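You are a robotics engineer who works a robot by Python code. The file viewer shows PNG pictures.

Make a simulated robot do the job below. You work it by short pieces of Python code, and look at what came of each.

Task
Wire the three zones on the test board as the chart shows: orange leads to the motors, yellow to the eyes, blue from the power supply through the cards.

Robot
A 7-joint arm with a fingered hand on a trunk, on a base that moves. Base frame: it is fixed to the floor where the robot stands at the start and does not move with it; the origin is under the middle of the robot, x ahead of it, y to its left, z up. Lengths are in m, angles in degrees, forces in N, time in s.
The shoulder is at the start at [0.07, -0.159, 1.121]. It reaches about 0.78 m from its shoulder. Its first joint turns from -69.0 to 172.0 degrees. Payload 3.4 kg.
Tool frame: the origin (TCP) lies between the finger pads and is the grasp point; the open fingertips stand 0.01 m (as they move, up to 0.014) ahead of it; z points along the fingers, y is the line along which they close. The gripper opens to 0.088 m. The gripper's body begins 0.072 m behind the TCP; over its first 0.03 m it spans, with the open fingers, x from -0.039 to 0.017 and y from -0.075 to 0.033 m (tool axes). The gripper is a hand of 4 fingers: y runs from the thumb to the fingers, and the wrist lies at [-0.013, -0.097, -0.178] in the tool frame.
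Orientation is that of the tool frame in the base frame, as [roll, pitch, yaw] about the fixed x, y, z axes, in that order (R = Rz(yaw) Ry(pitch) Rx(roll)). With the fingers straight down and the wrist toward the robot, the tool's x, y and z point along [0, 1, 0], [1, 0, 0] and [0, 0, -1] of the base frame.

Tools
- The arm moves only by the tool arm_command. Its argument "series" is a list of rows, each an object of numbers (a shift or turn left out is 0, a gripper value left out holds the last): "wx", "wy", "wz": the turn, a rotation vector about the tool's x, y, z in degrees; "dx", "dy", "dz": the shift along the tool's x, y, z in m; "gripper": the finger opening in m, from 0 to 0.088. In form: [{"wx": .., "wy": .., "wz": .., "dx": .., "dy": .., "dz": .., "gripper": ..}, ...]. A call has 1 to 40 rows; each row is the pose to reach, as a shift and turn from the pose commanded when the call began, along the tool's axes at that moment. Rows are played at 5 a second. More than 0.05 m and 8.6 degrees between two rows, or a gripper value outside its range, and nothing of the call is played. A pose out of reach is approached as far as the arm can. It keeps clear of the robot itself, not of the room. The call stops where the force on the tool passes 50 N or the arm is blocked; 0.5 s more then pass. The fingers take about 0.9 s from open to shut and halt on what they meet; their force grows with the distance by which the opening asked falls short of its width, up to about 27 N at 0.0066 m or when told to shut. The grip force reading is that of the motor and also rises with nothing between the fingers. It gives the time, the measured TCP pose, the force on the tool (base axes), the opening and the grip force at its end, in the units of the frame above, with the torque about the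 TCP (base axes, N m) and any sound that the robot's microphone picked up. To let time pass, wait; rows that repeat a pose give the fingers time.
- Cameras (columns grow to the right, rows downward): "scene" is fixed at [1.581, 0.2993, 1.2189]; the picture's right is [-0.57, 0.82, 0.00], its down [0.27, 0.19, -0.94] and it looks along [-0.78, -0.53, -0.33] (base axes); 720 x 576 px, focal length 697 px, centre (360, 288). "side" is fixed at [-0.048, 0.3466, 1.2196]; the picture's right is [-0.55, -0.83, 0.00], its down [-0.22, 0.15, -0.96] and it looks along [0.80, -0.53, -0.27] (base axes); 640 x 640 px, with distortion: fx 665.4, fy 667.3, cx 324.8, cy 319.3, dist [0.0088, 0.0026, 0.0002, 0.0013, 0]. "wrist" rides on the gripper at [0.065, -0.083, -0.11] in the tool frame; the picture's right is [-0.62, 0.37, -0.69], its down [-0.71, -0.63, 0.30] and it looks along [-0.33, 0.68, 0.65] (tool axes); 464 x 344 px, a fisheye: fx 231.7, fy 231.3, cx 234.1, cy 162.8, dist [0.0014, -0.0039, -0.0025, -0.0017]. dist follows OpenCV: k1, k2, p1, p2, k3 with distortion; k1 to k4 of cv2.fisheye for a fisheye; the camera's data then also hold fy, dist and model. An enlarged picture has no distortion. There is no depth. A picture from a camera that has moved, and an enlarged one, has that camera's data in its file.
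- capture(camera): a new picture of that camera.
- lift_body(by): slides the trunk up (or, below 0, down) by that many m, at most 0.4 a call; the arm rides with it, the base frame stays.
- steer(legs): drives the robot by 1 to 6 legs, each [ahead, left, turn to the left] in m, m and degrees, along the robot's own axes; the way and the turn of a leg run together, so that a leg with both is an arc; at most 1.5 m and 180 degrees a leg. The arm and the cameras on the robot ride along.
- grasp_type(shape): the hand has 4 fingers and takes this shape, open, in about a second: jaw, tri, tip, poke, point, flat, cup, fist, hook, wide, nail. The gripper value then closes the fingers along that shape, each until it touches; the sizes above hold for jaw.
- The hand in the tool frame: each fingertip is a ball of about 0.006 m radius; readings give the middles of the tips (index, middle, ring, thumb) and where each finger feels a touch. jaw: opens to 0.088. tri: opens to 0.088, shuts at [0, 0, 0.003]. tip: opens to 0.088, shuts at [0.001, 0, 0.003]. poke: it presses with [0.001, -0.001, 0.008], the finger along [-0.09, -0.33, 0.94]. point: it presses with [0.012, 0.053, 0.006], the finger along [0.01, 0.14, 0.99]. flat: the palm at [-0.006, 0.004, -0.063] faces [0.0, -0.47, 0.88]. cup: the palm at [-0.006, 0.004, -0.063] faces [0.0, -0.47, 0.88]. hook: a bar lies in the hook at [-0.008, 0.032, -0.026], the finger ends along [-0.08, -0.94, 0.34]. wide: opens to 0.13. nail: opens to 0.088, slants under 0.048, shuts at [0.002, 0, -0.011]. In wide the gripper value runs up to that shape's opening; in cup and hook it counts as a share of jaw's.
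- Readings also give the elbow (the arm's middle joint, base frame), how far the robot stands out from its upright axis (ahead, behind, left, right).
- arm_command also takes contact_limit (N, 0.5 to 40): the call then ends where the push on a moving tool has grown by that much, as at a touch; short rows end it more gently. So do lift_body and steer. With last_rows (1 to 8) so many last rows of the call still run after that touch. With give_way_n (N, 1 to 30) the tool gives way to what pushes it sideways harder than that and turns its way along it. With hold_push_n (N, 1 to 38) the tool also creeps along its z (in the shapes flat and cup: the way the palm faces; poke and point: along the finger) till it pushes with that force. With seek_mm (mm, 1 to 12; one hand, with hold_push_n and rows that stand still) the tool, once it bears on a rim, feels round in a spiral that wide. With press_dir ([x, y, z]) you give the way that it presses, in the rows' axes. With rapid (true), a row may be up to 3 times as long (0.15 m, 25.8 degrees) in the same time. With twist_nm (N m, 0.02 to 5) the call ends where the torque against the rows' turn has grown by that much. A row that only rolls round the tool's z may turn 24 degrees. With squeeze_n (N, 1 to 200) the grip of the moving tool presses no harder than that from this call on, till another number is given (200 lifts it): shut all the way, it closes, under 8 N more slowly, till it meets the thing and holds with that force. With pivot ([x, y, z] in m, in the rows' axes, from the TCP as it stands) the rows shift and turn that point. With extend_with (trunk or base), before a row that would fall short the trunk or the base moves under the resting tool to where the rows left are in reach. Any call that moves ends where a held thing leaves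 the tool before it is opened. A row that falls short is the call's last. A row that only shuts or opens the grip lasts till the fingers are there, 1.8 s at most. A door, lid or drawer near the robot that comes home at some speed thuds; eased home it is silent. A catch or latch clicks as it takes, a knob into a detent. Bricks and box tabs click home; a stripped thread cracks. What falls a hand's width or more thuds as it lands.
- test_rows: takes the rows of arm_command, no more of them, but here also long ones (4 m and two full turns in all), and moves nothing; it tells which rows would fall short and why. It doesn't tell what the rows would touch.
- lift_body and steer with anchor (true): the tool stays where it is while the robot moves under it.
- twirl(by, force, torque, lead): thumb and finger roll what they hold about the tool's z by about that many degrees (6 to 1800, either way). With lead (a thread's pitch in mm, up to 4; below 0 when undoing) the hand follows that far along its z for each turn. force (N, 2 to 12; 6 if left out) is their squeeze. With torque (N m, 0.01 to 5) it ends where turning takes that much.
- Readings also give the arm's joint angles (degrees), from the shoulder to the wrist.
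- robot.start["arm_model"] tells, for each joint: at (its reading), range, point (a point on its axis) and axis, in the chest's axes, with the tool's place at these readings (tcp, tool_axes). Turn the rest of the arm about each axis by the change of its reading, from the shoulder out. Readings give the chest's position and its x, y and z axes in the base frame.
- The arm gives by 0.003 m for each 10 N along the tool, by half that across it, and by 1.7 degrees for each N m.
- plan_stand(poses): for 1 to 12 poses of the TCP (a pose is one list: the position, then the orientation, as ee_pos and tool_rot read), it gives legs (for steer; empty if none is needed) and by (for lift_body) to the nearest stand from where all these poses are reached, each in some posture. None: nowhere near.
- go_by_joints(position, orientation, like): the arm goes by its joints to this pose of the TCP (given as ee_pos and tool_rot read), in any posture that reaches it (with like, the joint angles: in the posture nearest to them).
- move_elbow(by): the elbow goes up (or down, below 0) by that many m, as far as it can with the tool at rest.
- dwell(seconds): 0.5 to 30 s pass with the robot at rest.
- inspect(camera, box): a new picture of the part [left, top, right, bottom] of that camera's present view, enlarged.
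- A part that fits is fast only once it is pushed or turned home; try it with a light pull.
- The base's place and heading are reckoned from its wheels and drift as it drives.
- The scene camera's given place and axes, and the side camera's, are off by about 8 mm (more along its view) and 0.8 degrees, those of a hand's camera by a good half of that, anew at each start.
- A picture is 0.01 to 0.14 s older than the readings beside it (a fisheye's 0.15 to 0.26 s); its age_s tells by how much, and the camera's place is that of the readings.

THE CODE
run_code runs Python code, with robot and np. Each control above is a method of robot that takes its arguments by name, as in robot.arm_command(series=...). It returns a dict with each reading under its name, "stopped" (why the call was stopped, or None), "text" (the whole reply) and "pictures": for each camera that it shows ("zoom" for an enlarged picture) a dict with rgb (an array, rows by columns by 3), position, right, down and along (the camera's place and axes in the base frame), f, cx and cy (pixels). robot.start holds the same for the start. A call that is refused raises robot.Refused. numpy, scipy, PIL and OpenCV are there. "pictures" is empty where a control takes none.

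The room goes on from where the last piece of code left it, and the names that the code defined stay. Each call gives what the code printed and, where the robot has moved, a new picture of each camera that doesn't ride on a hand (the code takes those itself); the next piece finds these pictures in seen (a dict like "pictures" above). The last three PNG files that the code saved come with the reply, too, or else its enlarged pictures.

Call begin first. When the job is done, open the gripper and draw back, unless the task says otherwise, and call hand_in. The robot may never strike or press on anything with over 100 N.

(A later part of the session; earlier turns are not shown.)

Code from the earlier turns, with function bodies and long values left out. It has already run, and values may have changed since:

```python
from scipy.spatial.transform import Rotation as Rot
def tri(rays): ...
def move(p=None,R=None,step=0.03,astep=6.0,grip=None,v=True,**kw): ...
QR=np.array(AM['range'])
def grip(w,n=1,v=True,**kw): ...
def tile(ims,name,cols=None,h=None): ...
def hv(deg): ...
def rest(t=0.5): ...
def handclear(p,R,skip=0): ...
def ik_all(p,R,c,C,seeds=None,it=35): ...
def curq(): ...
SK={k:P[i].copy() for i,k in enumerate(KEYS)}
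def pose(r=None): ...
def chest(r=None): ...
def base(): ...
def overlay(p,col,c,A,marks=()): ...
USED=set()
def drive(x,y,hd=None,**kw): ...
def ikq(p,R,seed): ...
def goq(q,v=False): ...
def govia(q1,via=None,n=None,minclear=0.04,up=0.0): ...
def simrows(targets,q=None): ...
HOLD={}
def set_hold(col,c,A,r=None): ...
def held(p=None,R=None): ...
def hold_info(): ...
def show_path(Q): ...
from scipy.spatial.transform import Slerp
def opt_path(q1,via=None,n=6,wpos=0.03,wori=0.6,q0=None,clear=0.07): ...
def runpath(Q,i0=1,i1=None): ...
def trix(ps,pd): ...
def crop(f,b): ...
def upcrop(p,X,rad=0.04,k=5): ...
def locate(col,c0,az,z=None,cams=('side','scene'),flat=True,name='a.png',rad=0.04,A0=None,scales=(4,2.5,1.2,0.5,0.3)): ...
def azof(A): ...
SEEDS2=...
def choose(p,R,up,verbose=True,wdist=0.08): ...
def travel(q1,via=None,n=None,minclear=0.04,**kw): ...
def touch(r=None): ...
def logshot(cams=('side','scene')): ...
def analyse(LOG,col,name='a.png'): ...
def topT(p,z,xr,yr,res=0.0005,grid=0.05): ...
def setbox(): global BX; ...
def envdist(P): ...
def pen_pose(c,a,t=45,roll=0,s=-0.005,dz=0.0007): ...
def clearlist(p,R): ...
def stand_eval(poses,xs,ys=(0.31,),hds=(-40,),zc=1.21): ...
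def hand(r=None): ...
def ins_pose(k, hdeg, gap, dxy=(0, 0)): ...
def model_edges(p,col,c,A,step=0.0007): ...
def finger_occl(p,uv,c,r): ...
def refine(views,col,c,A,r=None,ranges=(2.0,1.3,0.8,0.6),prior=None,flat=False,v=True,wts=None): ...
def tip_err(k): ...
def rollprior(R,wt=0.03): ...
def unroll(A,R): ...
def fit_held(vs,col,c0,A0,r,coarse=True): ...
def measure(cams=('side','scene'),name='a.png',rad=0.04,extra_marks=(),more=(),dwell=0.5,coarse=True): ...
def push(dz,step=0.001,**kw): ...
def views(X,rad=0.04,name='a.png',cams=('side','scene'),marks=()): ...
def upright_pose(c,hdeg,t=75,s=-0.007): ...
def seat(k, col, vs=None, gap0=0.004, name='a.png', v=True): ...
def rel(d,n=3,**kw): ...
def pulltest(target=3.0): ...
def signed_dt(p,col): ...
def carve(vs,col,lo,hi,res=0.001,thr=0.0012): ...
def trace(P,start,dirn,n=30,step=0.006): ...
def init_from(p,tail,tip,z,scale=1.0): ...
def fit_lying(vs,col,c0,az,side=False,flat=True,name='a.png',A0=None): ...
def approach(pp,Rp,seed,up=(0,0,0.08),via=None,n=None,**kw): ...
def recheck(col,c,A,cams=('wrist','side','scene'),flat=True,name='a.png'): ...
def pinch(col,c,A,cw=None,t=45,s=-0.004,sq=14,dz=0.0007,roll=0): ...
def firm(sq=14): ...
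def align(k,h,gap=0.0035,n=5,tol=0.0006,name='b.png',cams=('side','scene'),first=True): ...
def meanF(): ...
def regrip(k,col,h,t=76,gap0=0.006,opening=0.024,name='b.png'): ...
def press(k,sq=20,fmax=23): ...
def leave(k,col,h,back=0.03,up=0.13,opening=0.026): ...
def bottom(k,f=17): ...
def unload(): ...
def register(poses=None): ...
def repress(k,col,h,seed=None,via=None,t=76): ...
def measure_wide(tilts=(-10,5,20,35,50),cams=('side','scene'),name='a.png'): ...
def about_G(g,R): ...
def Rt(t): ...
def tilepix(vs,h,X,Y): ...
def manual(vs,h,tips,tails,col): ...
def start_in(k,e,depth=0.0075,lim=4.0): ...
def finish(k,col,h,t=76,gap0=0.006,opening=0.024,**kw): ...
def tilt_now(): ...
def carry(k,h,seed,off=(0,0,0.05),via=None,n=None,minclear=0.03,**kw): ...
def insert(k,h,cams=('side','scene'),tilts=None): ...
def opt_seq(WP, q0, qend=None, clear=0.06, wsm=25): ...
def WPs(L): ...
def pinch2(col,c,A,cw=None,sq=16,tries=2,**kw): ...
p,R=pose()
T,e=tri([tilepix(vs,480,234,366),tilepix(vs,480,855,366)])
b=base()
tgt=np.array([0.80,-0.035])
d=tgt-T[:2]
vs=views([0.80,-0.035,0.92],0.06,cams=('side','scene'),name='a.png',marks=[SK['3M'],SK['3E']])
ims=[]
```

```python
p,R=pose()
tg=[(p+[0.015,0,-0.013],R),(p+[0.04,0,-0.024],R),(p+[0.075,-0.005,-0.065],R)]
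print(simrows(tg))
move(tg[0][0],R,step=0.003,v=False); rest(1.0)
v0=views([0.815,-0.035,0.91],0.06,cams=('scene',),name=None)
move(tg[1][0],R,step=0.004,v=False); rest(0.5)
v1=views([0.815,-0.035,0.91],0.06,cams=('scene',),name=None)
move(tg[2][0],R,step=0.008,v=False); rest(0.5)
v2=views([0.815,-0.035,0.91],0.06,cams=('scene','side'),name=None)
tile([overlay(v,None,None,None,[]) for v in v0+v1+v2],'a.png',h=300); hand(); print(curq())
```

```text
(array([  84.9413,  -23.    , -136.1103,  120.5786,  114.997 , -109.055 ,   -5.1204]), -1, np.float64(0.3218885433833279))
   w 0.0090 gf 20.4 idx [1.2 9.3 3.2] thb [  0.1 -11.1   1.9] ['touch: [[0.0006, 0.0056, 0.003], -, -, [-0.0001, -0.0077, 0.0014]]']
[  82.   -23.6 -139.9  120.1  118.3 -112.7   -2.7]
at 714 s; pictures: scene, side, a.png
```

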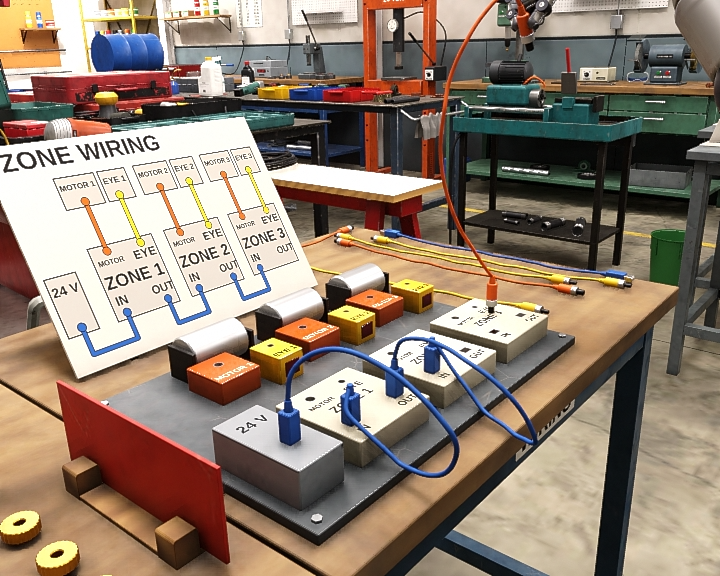

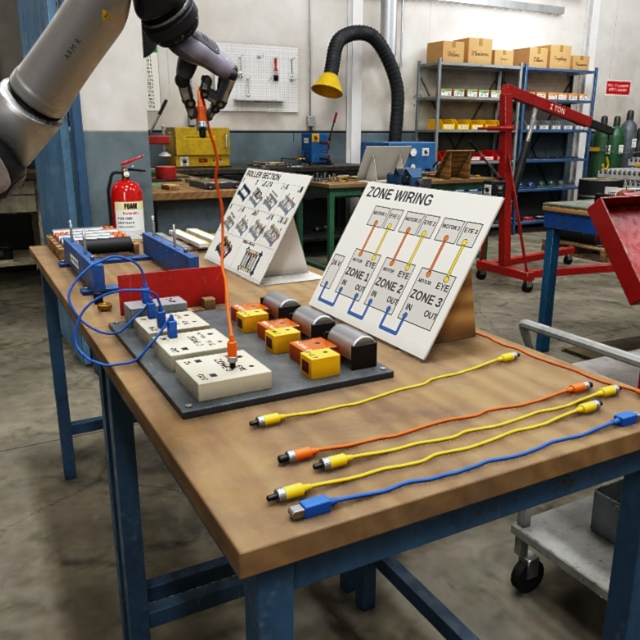

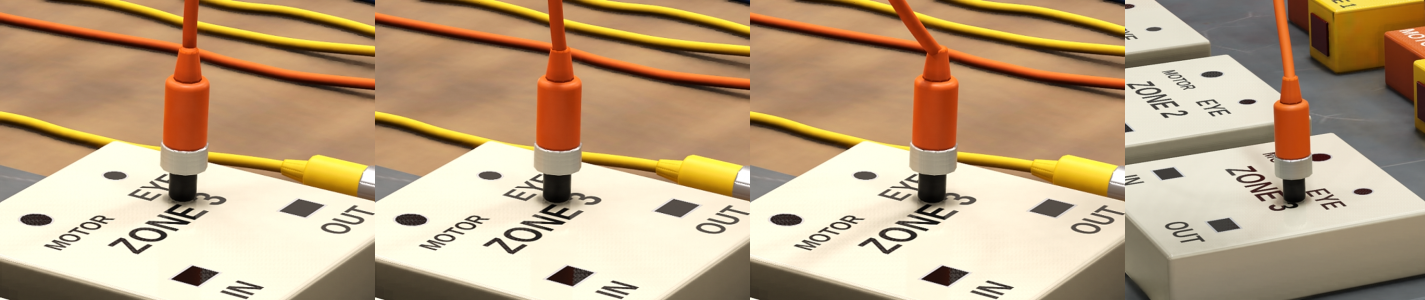

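```python
measure(cams=('wrist','side','scene'),name='b.png')
c,C=chest()
for h in (-15,0,15,30):
    pi_,Ri=ins_pose('1M',h,-0.007); print(h,pi_.round(3),handclear(pi_,Ri,2))
    for bx,by in ((0.653,0.514),(0.72,0.45),(0.78,0.455)):
        s=ik_all(pi_,Ri,np.array([bx,by,c[2]]),C,[curq()]+SEEDS2)
        s.sort(key=lambda x:-x[0]); out=[]
        for m,q in s:
            if not any(np.abs(q-o[1]).max()<25 for o in out): out.append((m,q))
        print('   ',bx,by,[(int(m),q.round(0).astype(int).tolist()) for m,q in out[:4]])
```

```text
refine c [ 0.8138 -0.011   1.2364] a [-0.3866  0.1188 -0.9146] az 162.9 baz -99.6 ['31/37', '135/154', '140/151']
in hand c [-0.8  2.9  6. ] tilt 35.0 skew -0.7 b [-0.01   1.     0.006]
   w 0.0090 gf 20.3 idx [1.2 9.3 3.2] thb [  0.1 -11.1   1.9] ['touch: [[0.0016, 0.006, 0.0029], -, -, [0.0003, -0.0088, 0.0012]]']
-15 [ 1.114 -0.088  0.913] (np.float64(0.0029204723746004205), 14)
    0.653 0.514 [(49, [77, 26, 72, 58, 15, 45, -12]), (40, [91, 17, 39, 58, 28, 39, 9]), (9, [96, -14, -21, 58, 43, 20, 60])]
    0.72 0.45 [(53, [95, 32, 45, 90, 15, 59, 12]), (53, [78, 41, 70, 90, 7, 62, -5]), (27, [109, 5, 9, 90, 26, 48, 47])]
    0.78 0.455 [(42, [102, 39, 35, 101, 9, 60, 19]), (42, [85, 51, 60, 101, 4, 62, 1]), (40, [112, 17, 11, 101, 15, 56, 46])]
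0 [ 1.113 -0.089  0.913] (np.float64(-0.0008712744955693477), 14)
    0.653 0.514 [(54, [75, 32, 76, 57, 11, 27, -20]), (46, [90, 24, 41, 57, 8, 24, 15]), (36, [96, 14, 18, 57, 3, 23, 42]), (25, [98, 2, -2, 57, -2, 23, 71])]
    0.72 0.45 [(53, [101, 34, 34, 90, 0, 43, 21]), (53, [83, 46, 63, 90, 1, 43, -4]), (48, [58, 49, 98, 90, 1, 43, -28]), (38, [109, 16, 11, 90, -1, 43, 49])]
    0.78 0.455 [(44, [104, 45, 30, 100, -8, 45, 23]), (44, [84, 57, 61, 100, -6, 43, -3]), (40, [113, 17, 2, 100, -10, 49, 59])]
15 [ 1.113 -0.09   0.913] (np.float64(0.014656195029290449), 14)
    0.653 0.514 [(46, [71, 33, 83, 48, 47, 6, -69]), (46, [88, 24, 38, 48, -59, 11, 75]), (46, [76, 32, 72, 48, 14, 4, -28]), (46, [78, 31, 67, 48, -14, 4, 5])]
    0.72 0.45 [(59, [88, 47, 54, 85, -16, 23, 8]), (59, [71, 52, 81, 85, 0, 21, -23]), (57, [103, 34, 27, 85, -28, 29, 42]), (40, [108, 17, 6, 85, -31, 38, 69])]
    0.78 0.455 [(50, [107, 44, 22, 94, -36, 32, 43]), (50, [86, 60, 58, 94, -21, 22, 4]), (43, [52, 63, 103, 94, 6, 20, -41]), (40, [112, 17, -5, 94, -36, 48, 77])]
30 [ 1.112 -0.091  0.913] (np.float64(0.017684142844360994), 11)
    0.653 0.514 [(9, [76, 11, -7, 12, -90, 37, 149]), (9, [75, 14, 20, 12, 61, -34, -30]), (9, [75, 9, -25, 12, 107, -39, -30]), (9, [69, 18, 93, 11, -19, -32, -18])]
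    0.72 0.45 [(69, [74, 51, 77, 74, 10, -2, -38]), (69, [76, 50, 73, 74, 47, -2, -73]), (68, [73, 51, 79, 74, -16, -2, -13]), (61, [98, 38, 32, 74, -80, 21, 81])]
    0.78 0.455 [(60, [70, 62, 81, 83, 6, -3, -37]), (60, [76, 61, 72, 83, 47, -5, -75]), (60, [108, 38, 13, 83, -76, 33, 82]), (57, [64, 62, 89, 83, -38, -4, 3])]
at 715 s; pictures: scene, side, b.png
```

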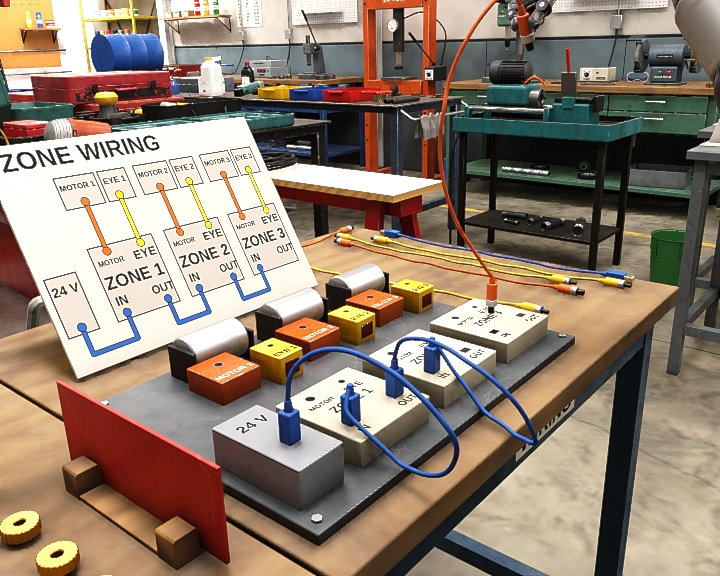

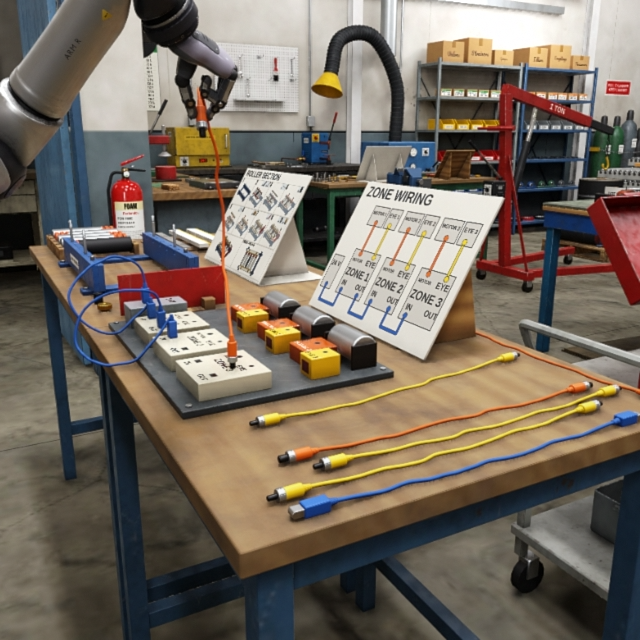

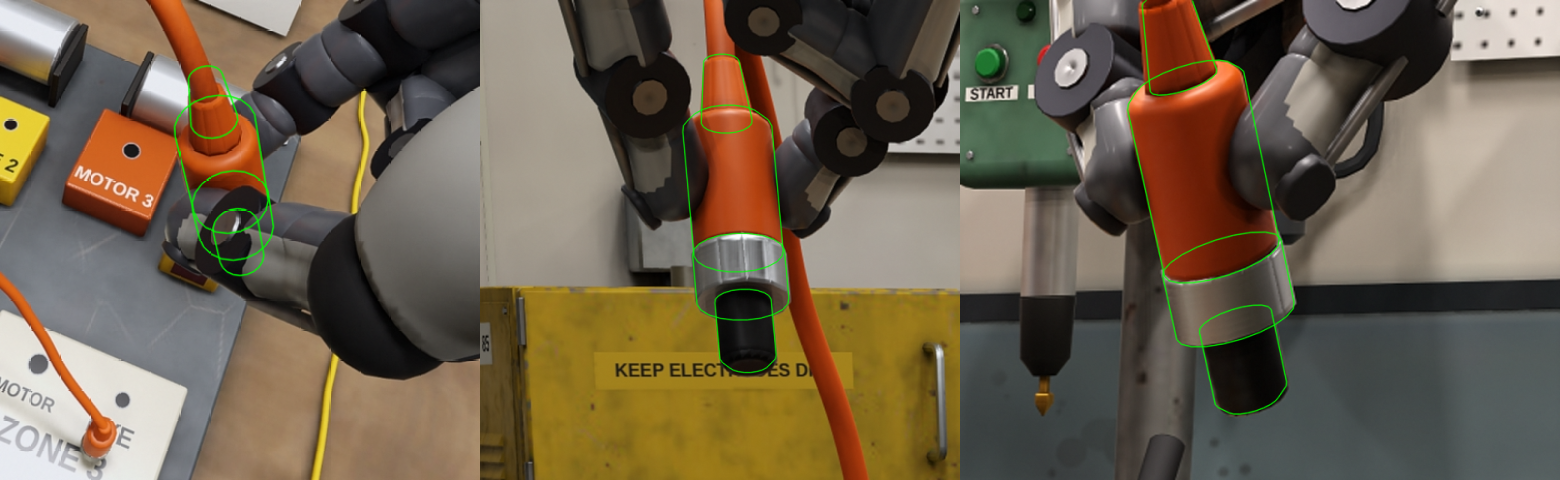

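```python
c,C=chest(); p0,R0=pose(); q0=curq()
pe=np.array([0.97,-0.06,1.10]); Re=ins_pose('1M',15,0)[1]
s=ik_all(pe,Re,c,C,[q0]+SEEDS2); s.sort(key=lambda x:-x[0]); ends=[]
for m,q in s:
    if not any(np.abs(q-o[1]).max()<30 for o in ends): ends.append((m,q))
ends+= [(0,np.r_[q[:4],q[4]+180 if q[4]<0 else q[4]-180,-q[5],q[6]+180 if q[6]<0 else q[6]-180]) for m,q in ends]
res=[]
for m,q in ends:
    if (q<QR[:,0]).any() or (q>QR[:,1]).any(): continue
    n=8; Rs=Slerp([0,1],Rot.from_matrix([R0,Re]))
    L=[(p0+(pe-p0)*min(1,(i+1)/4)+[0,0,0.03*(i<n-1)],0.035,Rs((i+1)/n).as_matrix(),30) for i in range(n-1)]+[(pe,0.01,Re,3)]
    print(q.round(0),end=' '); Q,cost=opt_seq(WPs(L),q0,q); res.append((cost,Q))
res.sort(key=lambda x:x[0]); show_path(res[0][1]); print(); show_path(res[1][1])
```

```text
[123.  70.  49. 103.  55.  21. -65.] seq cost 12.8 clear 0.164 self 0.091
[ 113.   72.   61.  103. -123.  -24.  109.] seq cost 12.8 clear 0.164 self 0.091
[147.  27.  -7. 103. -57.  23.  88.] seq cost 12.8 clear 0.164 self 0.091
[137.  -3. -29. 103. 125. -49. -63.] seq cost 10.3 clear 0.162 self 0.099
[ 123.   70.   49.  103. -125.  -21.  115.] seq cost 12.8 clear 0.164 self 0.091
[113.  72.  61. 103.  57.  24. -71.] seq cost 10.3 clear 0.162 self 0.099
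[147.  27.  -7. 103. 123. -23. -92.] seq cost 10.3 clear 0.162 self 0.099
[137.  -3. -29. 103. -55.  49. 117.] seq cost 12.8 clear 0.164 self 0.091
[  82.  -24. -140.  120.  118. -113.   -3.] [ 0.812 -0.006  1.244] a [-0.38  0.12 -0.92] y [-0.16 -0.99 -0.05] elbow [0.87 0.25 1.18]
[ 123.   -5.  -79.   87.  106. -104.  -24.] [ 0.836 -0.066  1.229] a [-0.13  0.27 -0.95] y [ 0.44 -0.85 -0.29] elbow [0.79 0.19 1.35]
[130.  -3. -61.  85.  99. -95. -36.] [ 0.889 -0.046  1.2  ] a [-0.12  0.16 -0.98] y [ 0.64 -0.75 -0.19] elbow [0.77 0.2  1.37]
[131.  -3. -50.  86.  99. -81. -42.] [ 0.929 -0.053  1.165] a [-0.1   0.07 -0.99] y [ 0.62 -0.78 -0.1 ] elbow [0.77 0.2  1.37]
[130.  -3. -42.  87. 103. -68. -46.] [ 0.966 -0.06   1.131] a [-0.08  0.02 -1.  ] y [ 0.55 -0.83 -0.05] elbow [0.78 0.2  1.37]
[134.  -3. -38.  92. 107. -61. -50.] [ 0.969 -0.062  1.129] a [-0.05  0.   -1.  ] y [ 0.48 -0.88 -0.02] elbow [0.77 0.2  1.38]
[136.  -3. -35.  96. 112. -56. -54.] [ 0.97  -0.061  1.129] a [-0.02 -0.   -1.  ] y [ 0.4  -0.91  0.01] elbow [0.77 0.21 1.39]
[138.  -3. -32. 100. 118. -53. -58.] [ 0.97  -0.061  1.129] a [ 0.01 -0.01 -1.  ] y [ 0.34 -0.94  0.03] elbow [0.76 0.21 1.39]
[137.  -3. -30. 103. 125. -50. -62.] [ 0.97 -0.06  1.1 ] a [-0.  0. -1.] y [ 0.26 -0.96  0.01] elbow [0.77 0.21 1.39]

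[  82.  -24. -140.  120.  118. -113.   -3.] [ 0.812 -0.006  1.244] a [-0.38  0.12 -0.92] y [-0.16 -0.99 -0.05] elbow [0.87 0.25 1.18]
[ 123.   -5.  -79.   87.  106. -104.  -24.] [ 0.836 -0.066  1.229] a [-0.13  0.27 -0.95] y [ 0.44 -0.85 -0.29] elbow [0.79 0.19 1.35]
[130.  -3. -61.  85.  99. -95. -36.] [ 0.889 -0.046  1.2  ] a [-0.12  0.16 -0.98] y [ 0.64 -0.75 -0.19] elbow [0.77 0.2  1.37]
[131.  -3. -50.  86.  99. -81. -42.] [ 0.929 -0.053  1.165] a [-0.1   0.07 -0.99] y [ 0.62 -0.78 -0.1 ] elbow [0.77 0.2  1.37]
[131.  -3. -42.  87. 103. -68. -46.] [ 0.966 -0.06   1.131] a [-0.08  0.02 -1.  ] y [ 0.55 -0.83 -0.05] elbow [0.78 0.2  1.37]
[134.  -3. -38.  92. 107. -61. -50.] [ 0.969 -0.062  1.129] a [-0.05  0.   -1.  ] y [ 0.48 -0.88 -0.02] elbow [0.77 0.2  1.38]
[136.  -3. -35.  96. 112. -56. -54.] [ 0.97  -0.061  1.129] a [-0.02 -0.   -1.  ] y [ 0.4  -0.91  0.01] elbow [0.77 0.21 1.39]
[138.  -3. -32. 100. 118. -53. -58.] [ 0.97  -0.061  1.129] a [ 0.01 -0.01 -1.  ] y [ 0.34 -0.94  0.03] elbow [0.76 0.21 1.39]
[137.  -3. -30. 103. 125. -50. -62.] [ 0.97 -0.06  1.1 ] a [-0.  0. -1.] y [ 0.26 -0.96  0.01] elbow [0.77 0.21 1.39]
at 715 s; pictures: none, as the robot has not moved
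```

```python
Q=res[0][1]
show_path([Q[0]+(Q[1]-Q[0])*t for t in (0.25,0.5,0.75)])
runpath([Q[0],Q[1],Q[2],Q[3],Q[4],Q[6],Q[8]]); hand()
```

```text
[  92.  -19. -125.  112.  115. -111.   -8.] [ 0.788 -0.039  1.23 ] a [-0.35  0.23 -0.91] y [-0.13 -0.97 -0.19] elbow [0.86 0.22 1.23]
[ 103.  -14. -110.  104.  112. -108.  -13.] [ 0.783 -0.06   1.216] a [-0.3   0.3  -0.91] y [-0.   -0.95 -0.3 ] elbow [0.84 0.21 1.27]
[ 113.  -10.  -95.   96.  109. -106.  -19.] [ 0.8   -0.069  1.212] a [-0.23  0.31 -0.92] y [ 0.2  -0.92 -0.35] elbow [0.81 0.2  1.31]
t=722.2 pos [0.9701, -0.06, 1.0995] rot [179.4, -54.8, 15.9] F [-0.9, -0.3, 0.6] T [-0.01, 0.04, 0.01] w 0.009 gf 19.8 stop None
  q [137.5, -1.9, -28.5, 102.8, 124.0, -47.8, -63.4]
   w 0.0090 gf 19.8 idx [1.2 9.3 3.2] thb [  0.1 -11.1   1.9] ['touch: [[0.001, 0.0064, 0.0026], -, -, [0.0007, -0.0068, 0.0019]]']
at 722 s; pictures: scene, side
```

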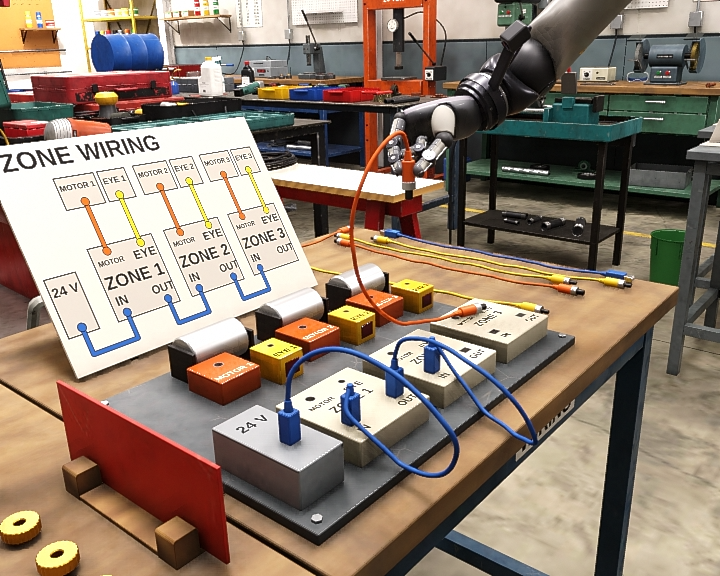

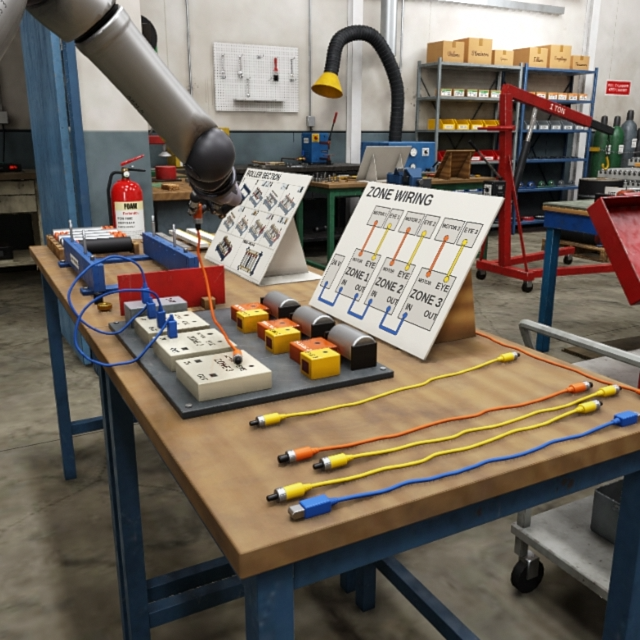

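```python
q1=ikq(pe,Re,[113,72,61,103,57,24,-71])
Q,cl,so=opt_path(q1,None,4); show_path(Q)
if cl>0.06: runpath(Q)
drive(0.72,0.45); register(); hand()
```

```text
path cost 7.2 clear 0.151 self 0.109
[138.  -2. -28. 103. 124. -48. -63.] [ 0.97  -0.061  1.101] a [-0.01  0.   -1.  ] y [ 0.26 -0.97  0.01] elbow [0.76 0.21 1.39]
[144.  23. -11.  99. 106. -29. -68.] [ 0.972 -0.062  1.099] a [ 0.01  0.09 -1.  ] y [ 0.3  -0.95 -0.07] elbow [0.66 0.15 1.39]
[142.  47.   9.  97.  88.  -9. -71.] [ 0.977 -0.063  1.097] a [ 0.04  0.12 -0.99] y [ 0.33 -0.94 -0.09] elbow [0.58 0.1  1.34]
[130.  65.  36.  99.  71.   9. -72.] [ 0.976 -0.062  1.098] a [ 0.06  0.09 -0.99] y [ 0.31 -0.95 -0.06] elbow [0.54 0.08 1.27]
[111.  73.  64. 103.  57.  25. -71.] [ 0.97 -0.06  1.1 ] a [ 0.  0. -1.] y [ 0.26 -0.97  0.01] elbow [0.52 0.08 1.23]
t=728.1 pos [0.9712, -0.057, 1.0974] rot [178.7, -55.0, 16.2] F [-0.4, -0.5, -0.7] T [0.0, 0.01, 0.0] w 0.009 gf 20.0 stop None
  q [112.5, 72.1, 61.0, 103.6, 55.1, 24.1, -68.3]
t=729.7 pos [1.039, -0.1236, 1.0969] rot [178.9, -55.0, 16.1] F [0.6, 0.0, -0.1] T [0.03, 0.04, 0.03] w 0.009 gf 20.5 stop None
   > touch: [[0.0019, 0.0057, 0.0028], -, -, [0.001, -0.0076, 0.0017]]
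base [  0.7239   0.4454 -40.3995]
reg n=9 yaw -0.07 shift [ 0.4535 -2.2323] med res 0.68
   w 0.0090 gf 19.8 idx [1.2 9.3 3.2] thb [  0.1 -11.1   1.9] ['touch: [[0.0006, 0.0063, 0.0024], -, -, [0.0014, -0.0088, 0.0027]]']
at 732 s; pictures: scene, side
```

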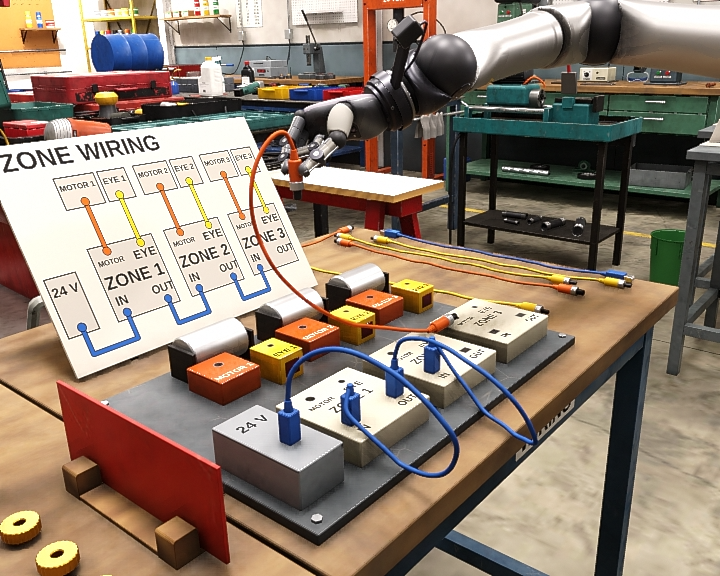

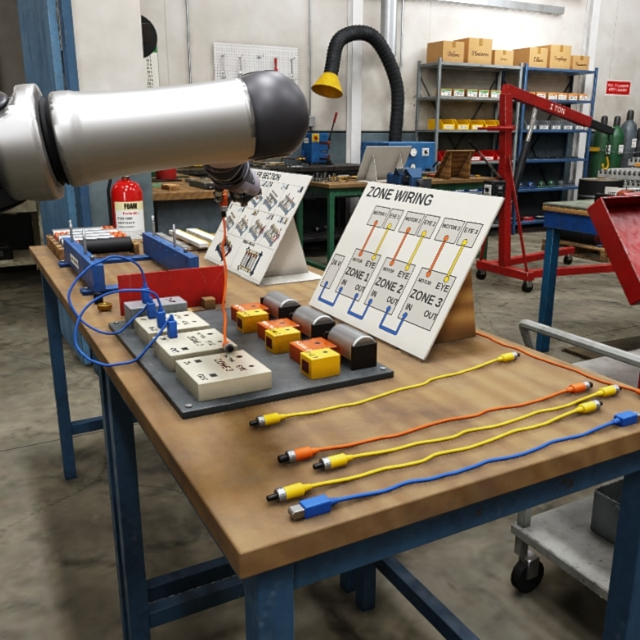

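```python
carry('1M',18,[100,38,35,85,-25,25,30],off=(0,0,0.04),n=4)
t=tilt_now(); measure_wide(tilts=(t-15,t-7,t,t+8))
```

```text
ins q [ 99.  42.  38.  86. -29.  24.  31.] margin 53
path cost 3.4 clear 0.041 self 0.210
t=736.0 pos [1.1122, -0.0851, 0.9556] rot [179.1, -54.9, 18.8] F [0.1, 0.1, 0.1] T [0.02, 0.04, 0.01] w 0.009 gf 20.0 stop None
  q [107.7, 42.4, 33.5, 90.9, -21.9, 22.8, 27.1]
   w 0.0090 gf 20.0 idx [1.2 9.3 3.2] thb [  0.1 -11.1   1.9] ['touch: [[0.0015, 0.0069, 0.0027], -, -, [0.0008, -0.0078, 0.0024]]']
[np.int64(204), np.int64(208), np.int64(205), np.int64(204)]
refine c [ 1.1142 -0.0895  0.9508] a [-0.0541  0.0087 -0.9985] az 170.9 baz -72.1 ['121/131', '84/109']
in hand c [-2.5  0.4  4.8] tilt 32.3 skew -1.9 b [-0.029  0.999  0.018]
   w 0.0090 gf 20.0 idx [1.2 9.3 3.2] thb [  0.1 -11.1   1.9] ['touch: [[0.0015, 0.0069, 0.0027], -, -, [0.0008, -0.0078, 0.0024]]']
at 736 s; pictures: scene, side, a.png
```

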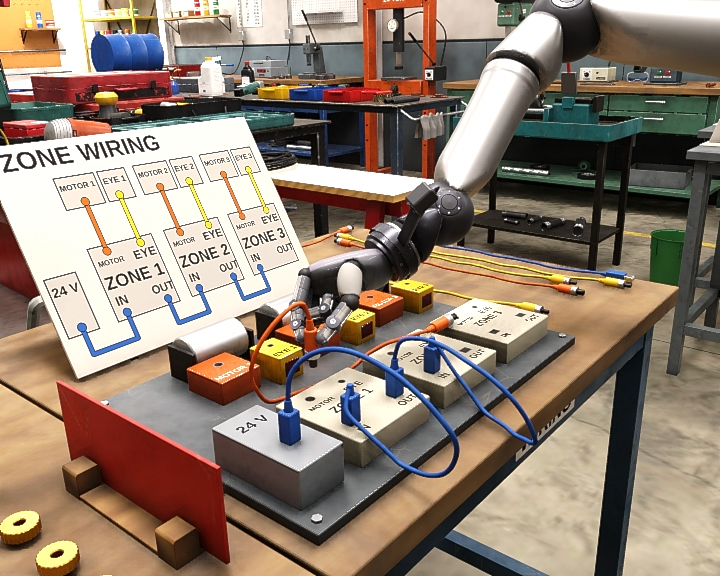

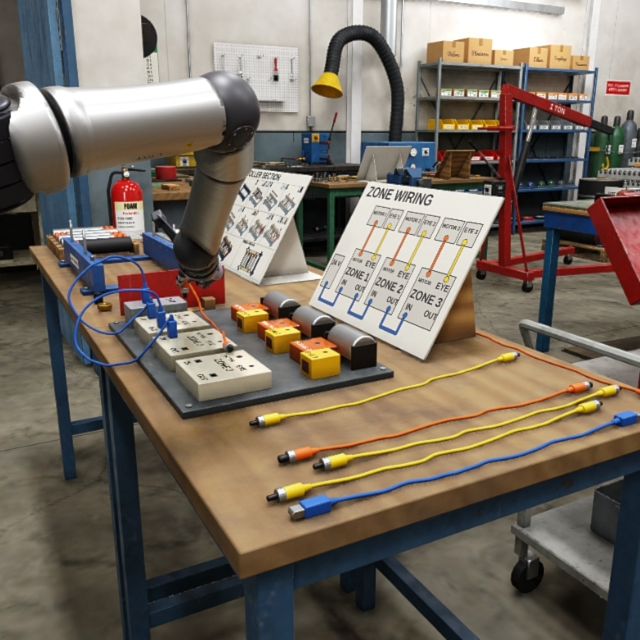

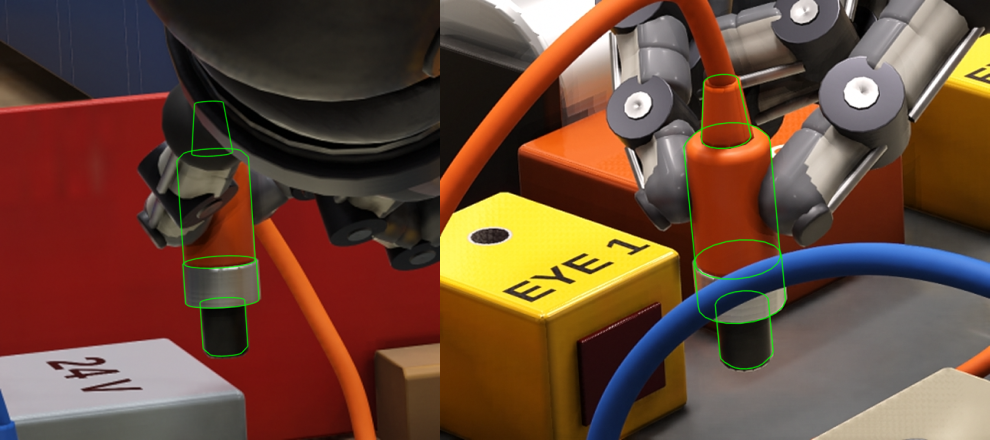

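```python
for h in (14,18,22,26):
    pi_,Ri=ins_pose('1M',h,-0.007); print(h,handclear(pi_,Ri,2),handclear(pi_,Ri,0))
gap=insert('1M',21); print(gap)
```

```text
14 (np.float64(0.010501031135316793), 14) (np.float64(0.010501031135316793), 14)
18 (np.float64(0.014768414937078606), 11) (np.float64(0.014768414937078606), 11)
22 (np.float64(0.01511384238533377), 11) (np.float64(0.015032124344033454), 1)
26 (np.float64(0.015776188983013265), 11) (np.float64(0.015032124344033454), 1)
[np.int64(202), np.int64(207), np.int64(203)]
refine c [ 1.1142 -0.0895  0.9507] a [-0.0535  0.0081 -0.9985] az 171.4 baz -72.2 ['124/128', '82/111']
in hand c [-2.6  0.4  4.8] tilt 32.3 skew -1.9 b [-0.029  0.999  0.017]
   w 0.0090 gf 20.0 idx [1.2 9.3 3.2] thb [  0.1 -11.1   1.9] ['touch: [[0.0015, 0.0069, 0.0027], -, -, [0.0008, -0.0078, 0.0024]]']
hand clearance at depth (np.float64(0.015068539002108684), 11)
-69.2 ['106/126', '116/128'] tip-socket mm [ 1.5 -0.1  2.3] lean deg [ 0.2 -0.2] 
-69.2 ['110/121', '116/128'] tip-socket mm [0.4 0.3 2.5] lean deg [ 0.1 -0.2] 
in hand c [-3.1  0.1  6.5] tilt 32.0 skew -1.5 b [-0.022  1.     0.012]
   w 0.0090 gf 19.8 idx [1.2 9.3 3.2] thb [  0.1 -11.1   1.9] ['touch: [[0.001, 0.0055, 0.0024], -, -, [0.0014, -0.0076, 0.002]]']
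dz -5.1 F [0.6, 0.0, 2.0] stop None
   w 0.0092 gf 20.0 idx [1.2 9.3 3.2] thb [  0.7 -10.6   2. ] ['touch: [[0.0012, 0.006, 0.0031], -, -, [0.001, -0.008, 0.0028]]']
z 0.9173 F [-0.02, -0.93, 4.4] gf 20.2 tips [[1.2, 9.3, 3.2], [0.7, -10.6, 2.0]] 
z 0.9152 F [0.31, -0.03, 5.07] gf 20.2 tips [[1.2, 9.3, 3.2], [0.7, -10.6, 2.0]] 
estimated depth mm 7.0
seat 1M gap mm [0.1 0.1 5.6] lean [ 0.6 -0.8] score 213
0.005648327458773084
at 743 s; pictures: scene, side, c.png, b.png, a.png
```

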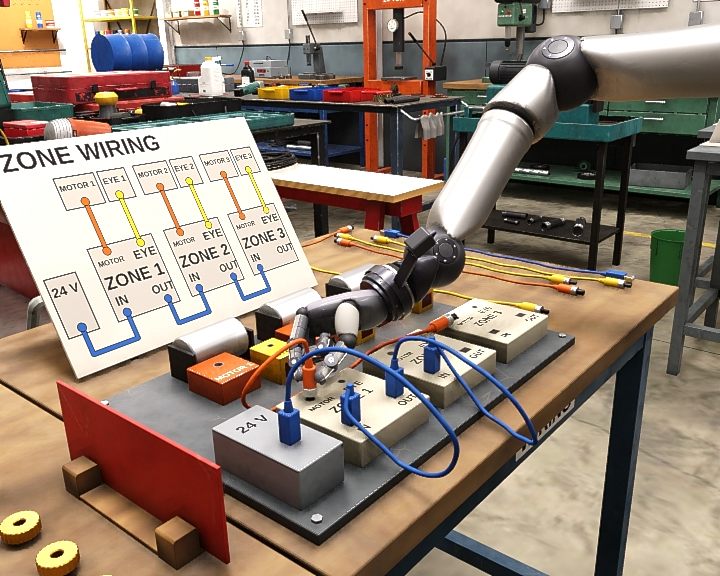

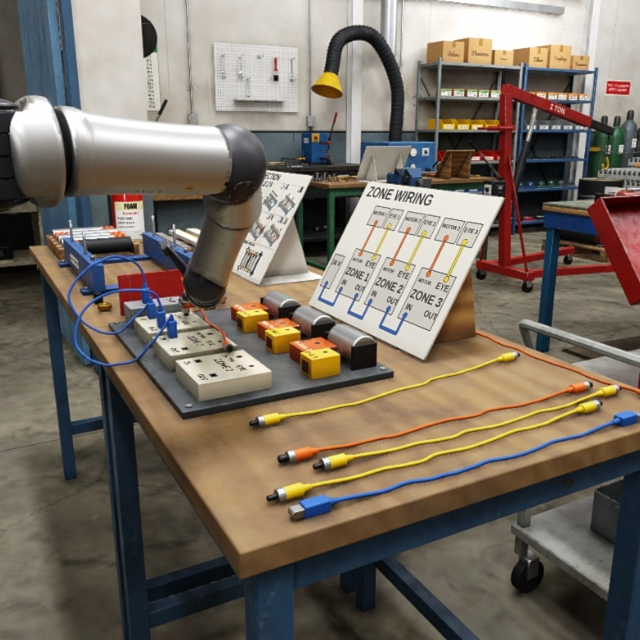

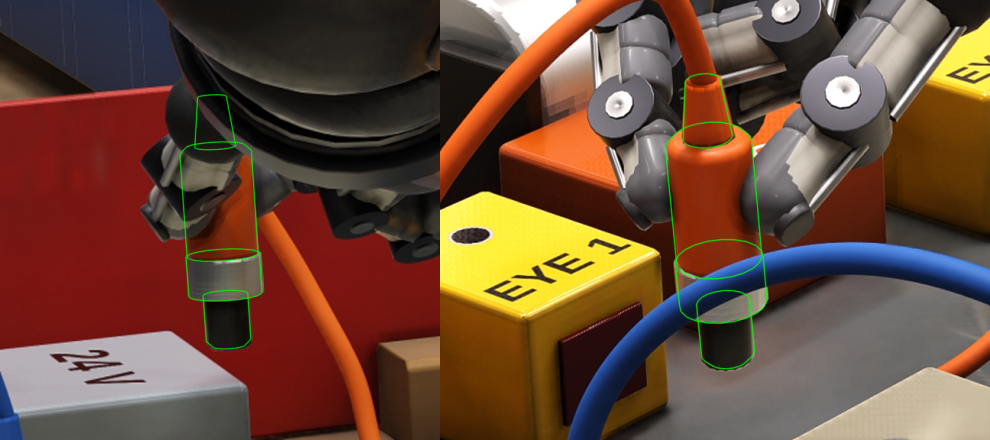

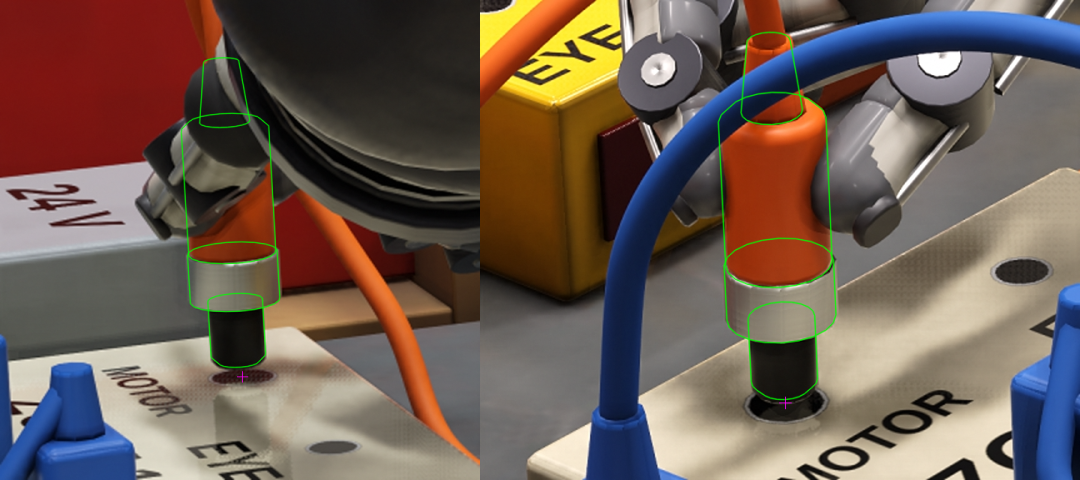

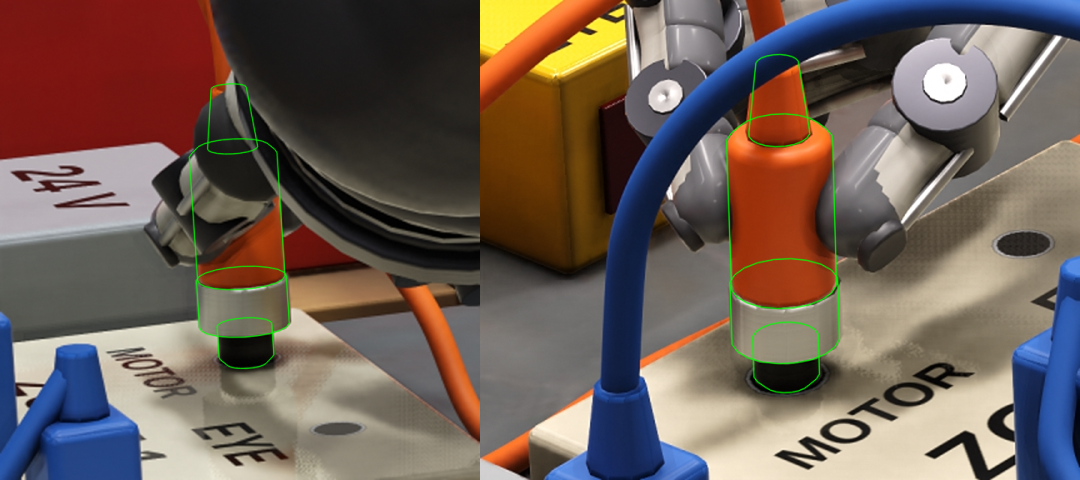

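```python
for i in range(3):
    r=rel([0,0,-0.002]); T=np.array(r['fingertips'])
    if 'heard' in r['text'] or meanF()[2]>8 or (T[0,0]+T[3,0])/2>0.005: break
seat('1M','O',gap0=0.004)
```

```text
z 0.9150 F [-0.06, -0.92, 6.59] gf 19.6 tips [[1.2, 9.3, 3.2], [0.7, -10.6, 2.0]] 
z 0.9147 F [0.28, -0.95, 8.54] gf 20.5 tips [[1.2, 9.3, 3.2], [0.7, -10.6, 2.0]] 
seat 1M gap mm [-0.   0.   4.6] lean [-0.7 -0.4] score 216
at 745 s; pictures: scene, side, a.png
```

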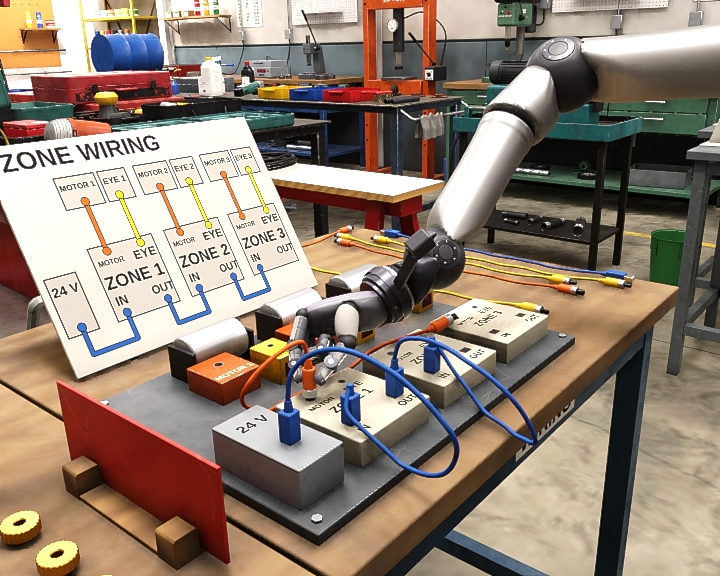

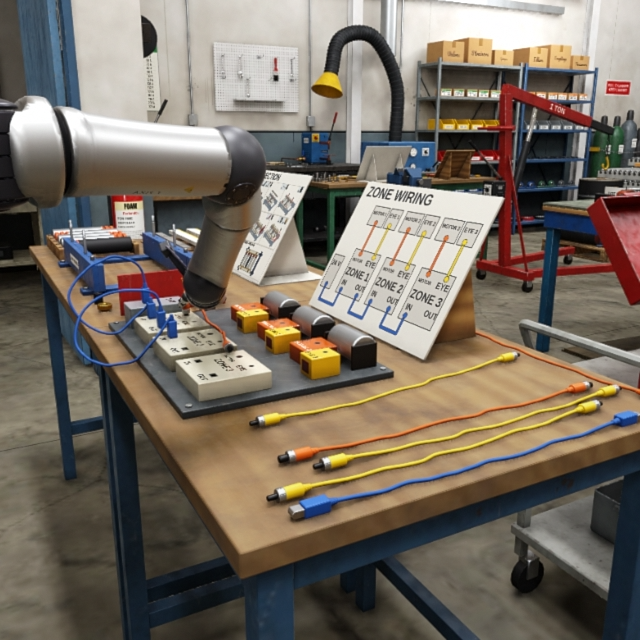

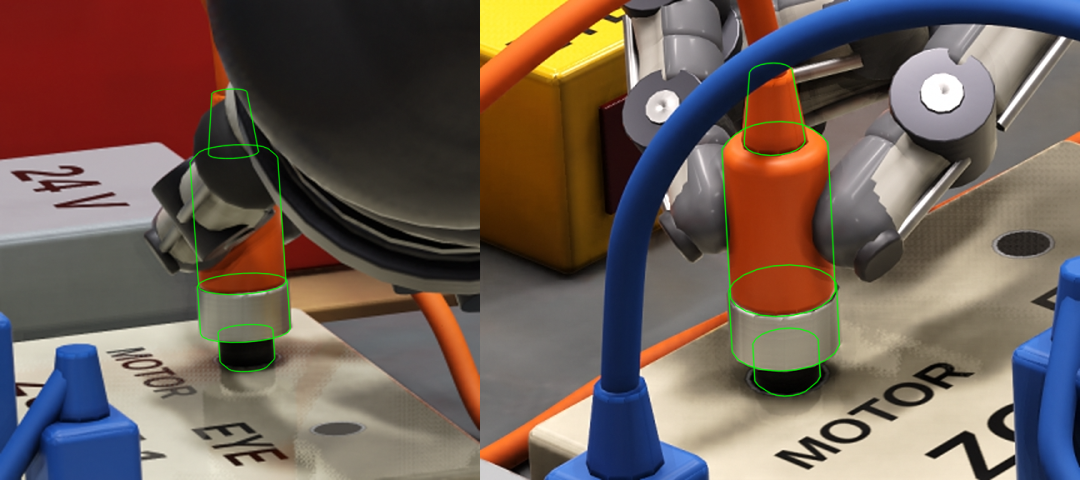

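```python
for i in range(5):
    r=rel([0,0,-0.002]); T=np.array(r['fingertips'])
    if 'heard' in r['text'] or meanF()[2]>14 or (T[0,0]+T[3,0])/2>0.006: break
seat('1M','O',gap0=0.003)
```

```text
z 0.9142 F [-0.01, -0.24, 9.65] gf 19.8 tips [[1.2, 9.3, 3.2], [0.7, -10.6, 2.0]] 
z 0.9131 F [-0.21, -0.45, 11.76] gf 20.4 tips [[1.2, 9.3, 3.2], [0.7, -10.6, 2.0]] 
z 0.9096 F [0.47, 0.07, 10.12] gf 19.7 tips [[2.0, 8.6, 2.4], [0.7, -10.6, 2.0]] ['heard: snap']
seat 1M gap mm [-0.3  0.2 -0.2] lean [ 0.9 -1. ] score 153
at 749 s; pictures: scene, side, a.png
```

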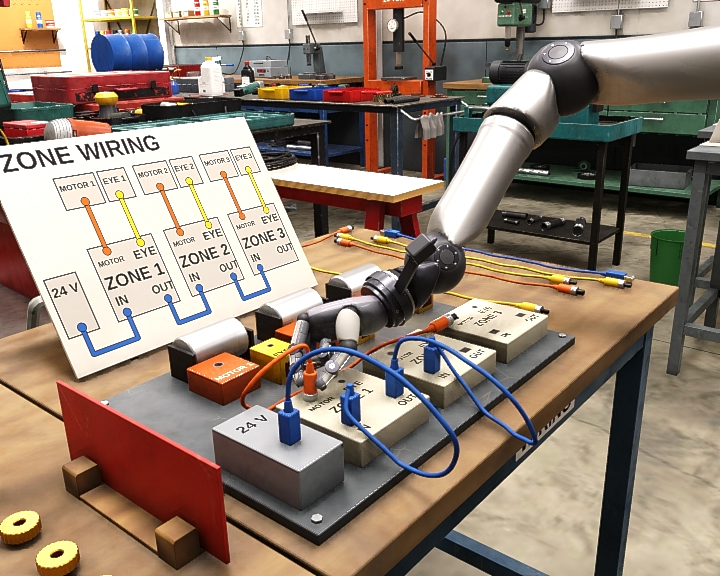

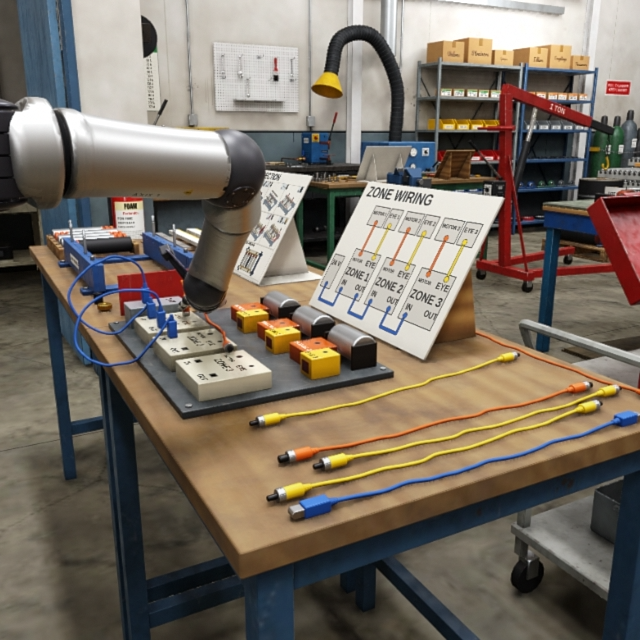

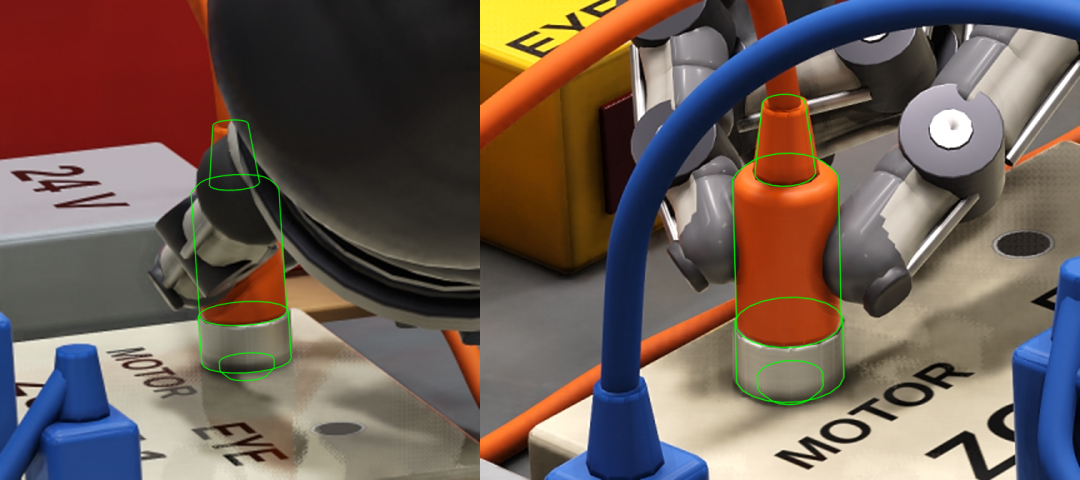

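```python
rel([0,0,-0.002]); unload()
grip(0.026,n=2,v=False); p0,R0=pose()
move(p0-hv(21)*0.015+[0,0,0.015],step=0.008,v=False); move(p0-hv(21)*0.05+[0,0,0.13],step=0.02,v=False)
USED.add('1M'); setbox(); HOLD.clear(); rest()
seat('1M','O',gap0=0.001,name='b.png')
vs=views([0.885,-0.065,0.897],0.05,name='a.png')
```

```text
z 0.9093 F [0.71, -0.04, 12.19] gf 20.1 tips [[2.0, 8.6, 2.4], [0.7, -10.6, 2.0]] 
z 0.9095 F [0.34, 0.28, 5.88] gf 19.6 tips [[0.8, 9.0, 3.5], [-0.6, -10.8, 2.3]] 
z 0.9099 F [0.65, -0.54, 3.17] gf 19.5 tips [[0.8, 9.0, 3.5], [-0.2, -10.7, 1.1]] 
seat 1M gap mm [-0.6  0.2 -0.3] lean [ 0.4 -1.2] score 259
at 756 s; pictures: scene, side, b.png, a.png
```

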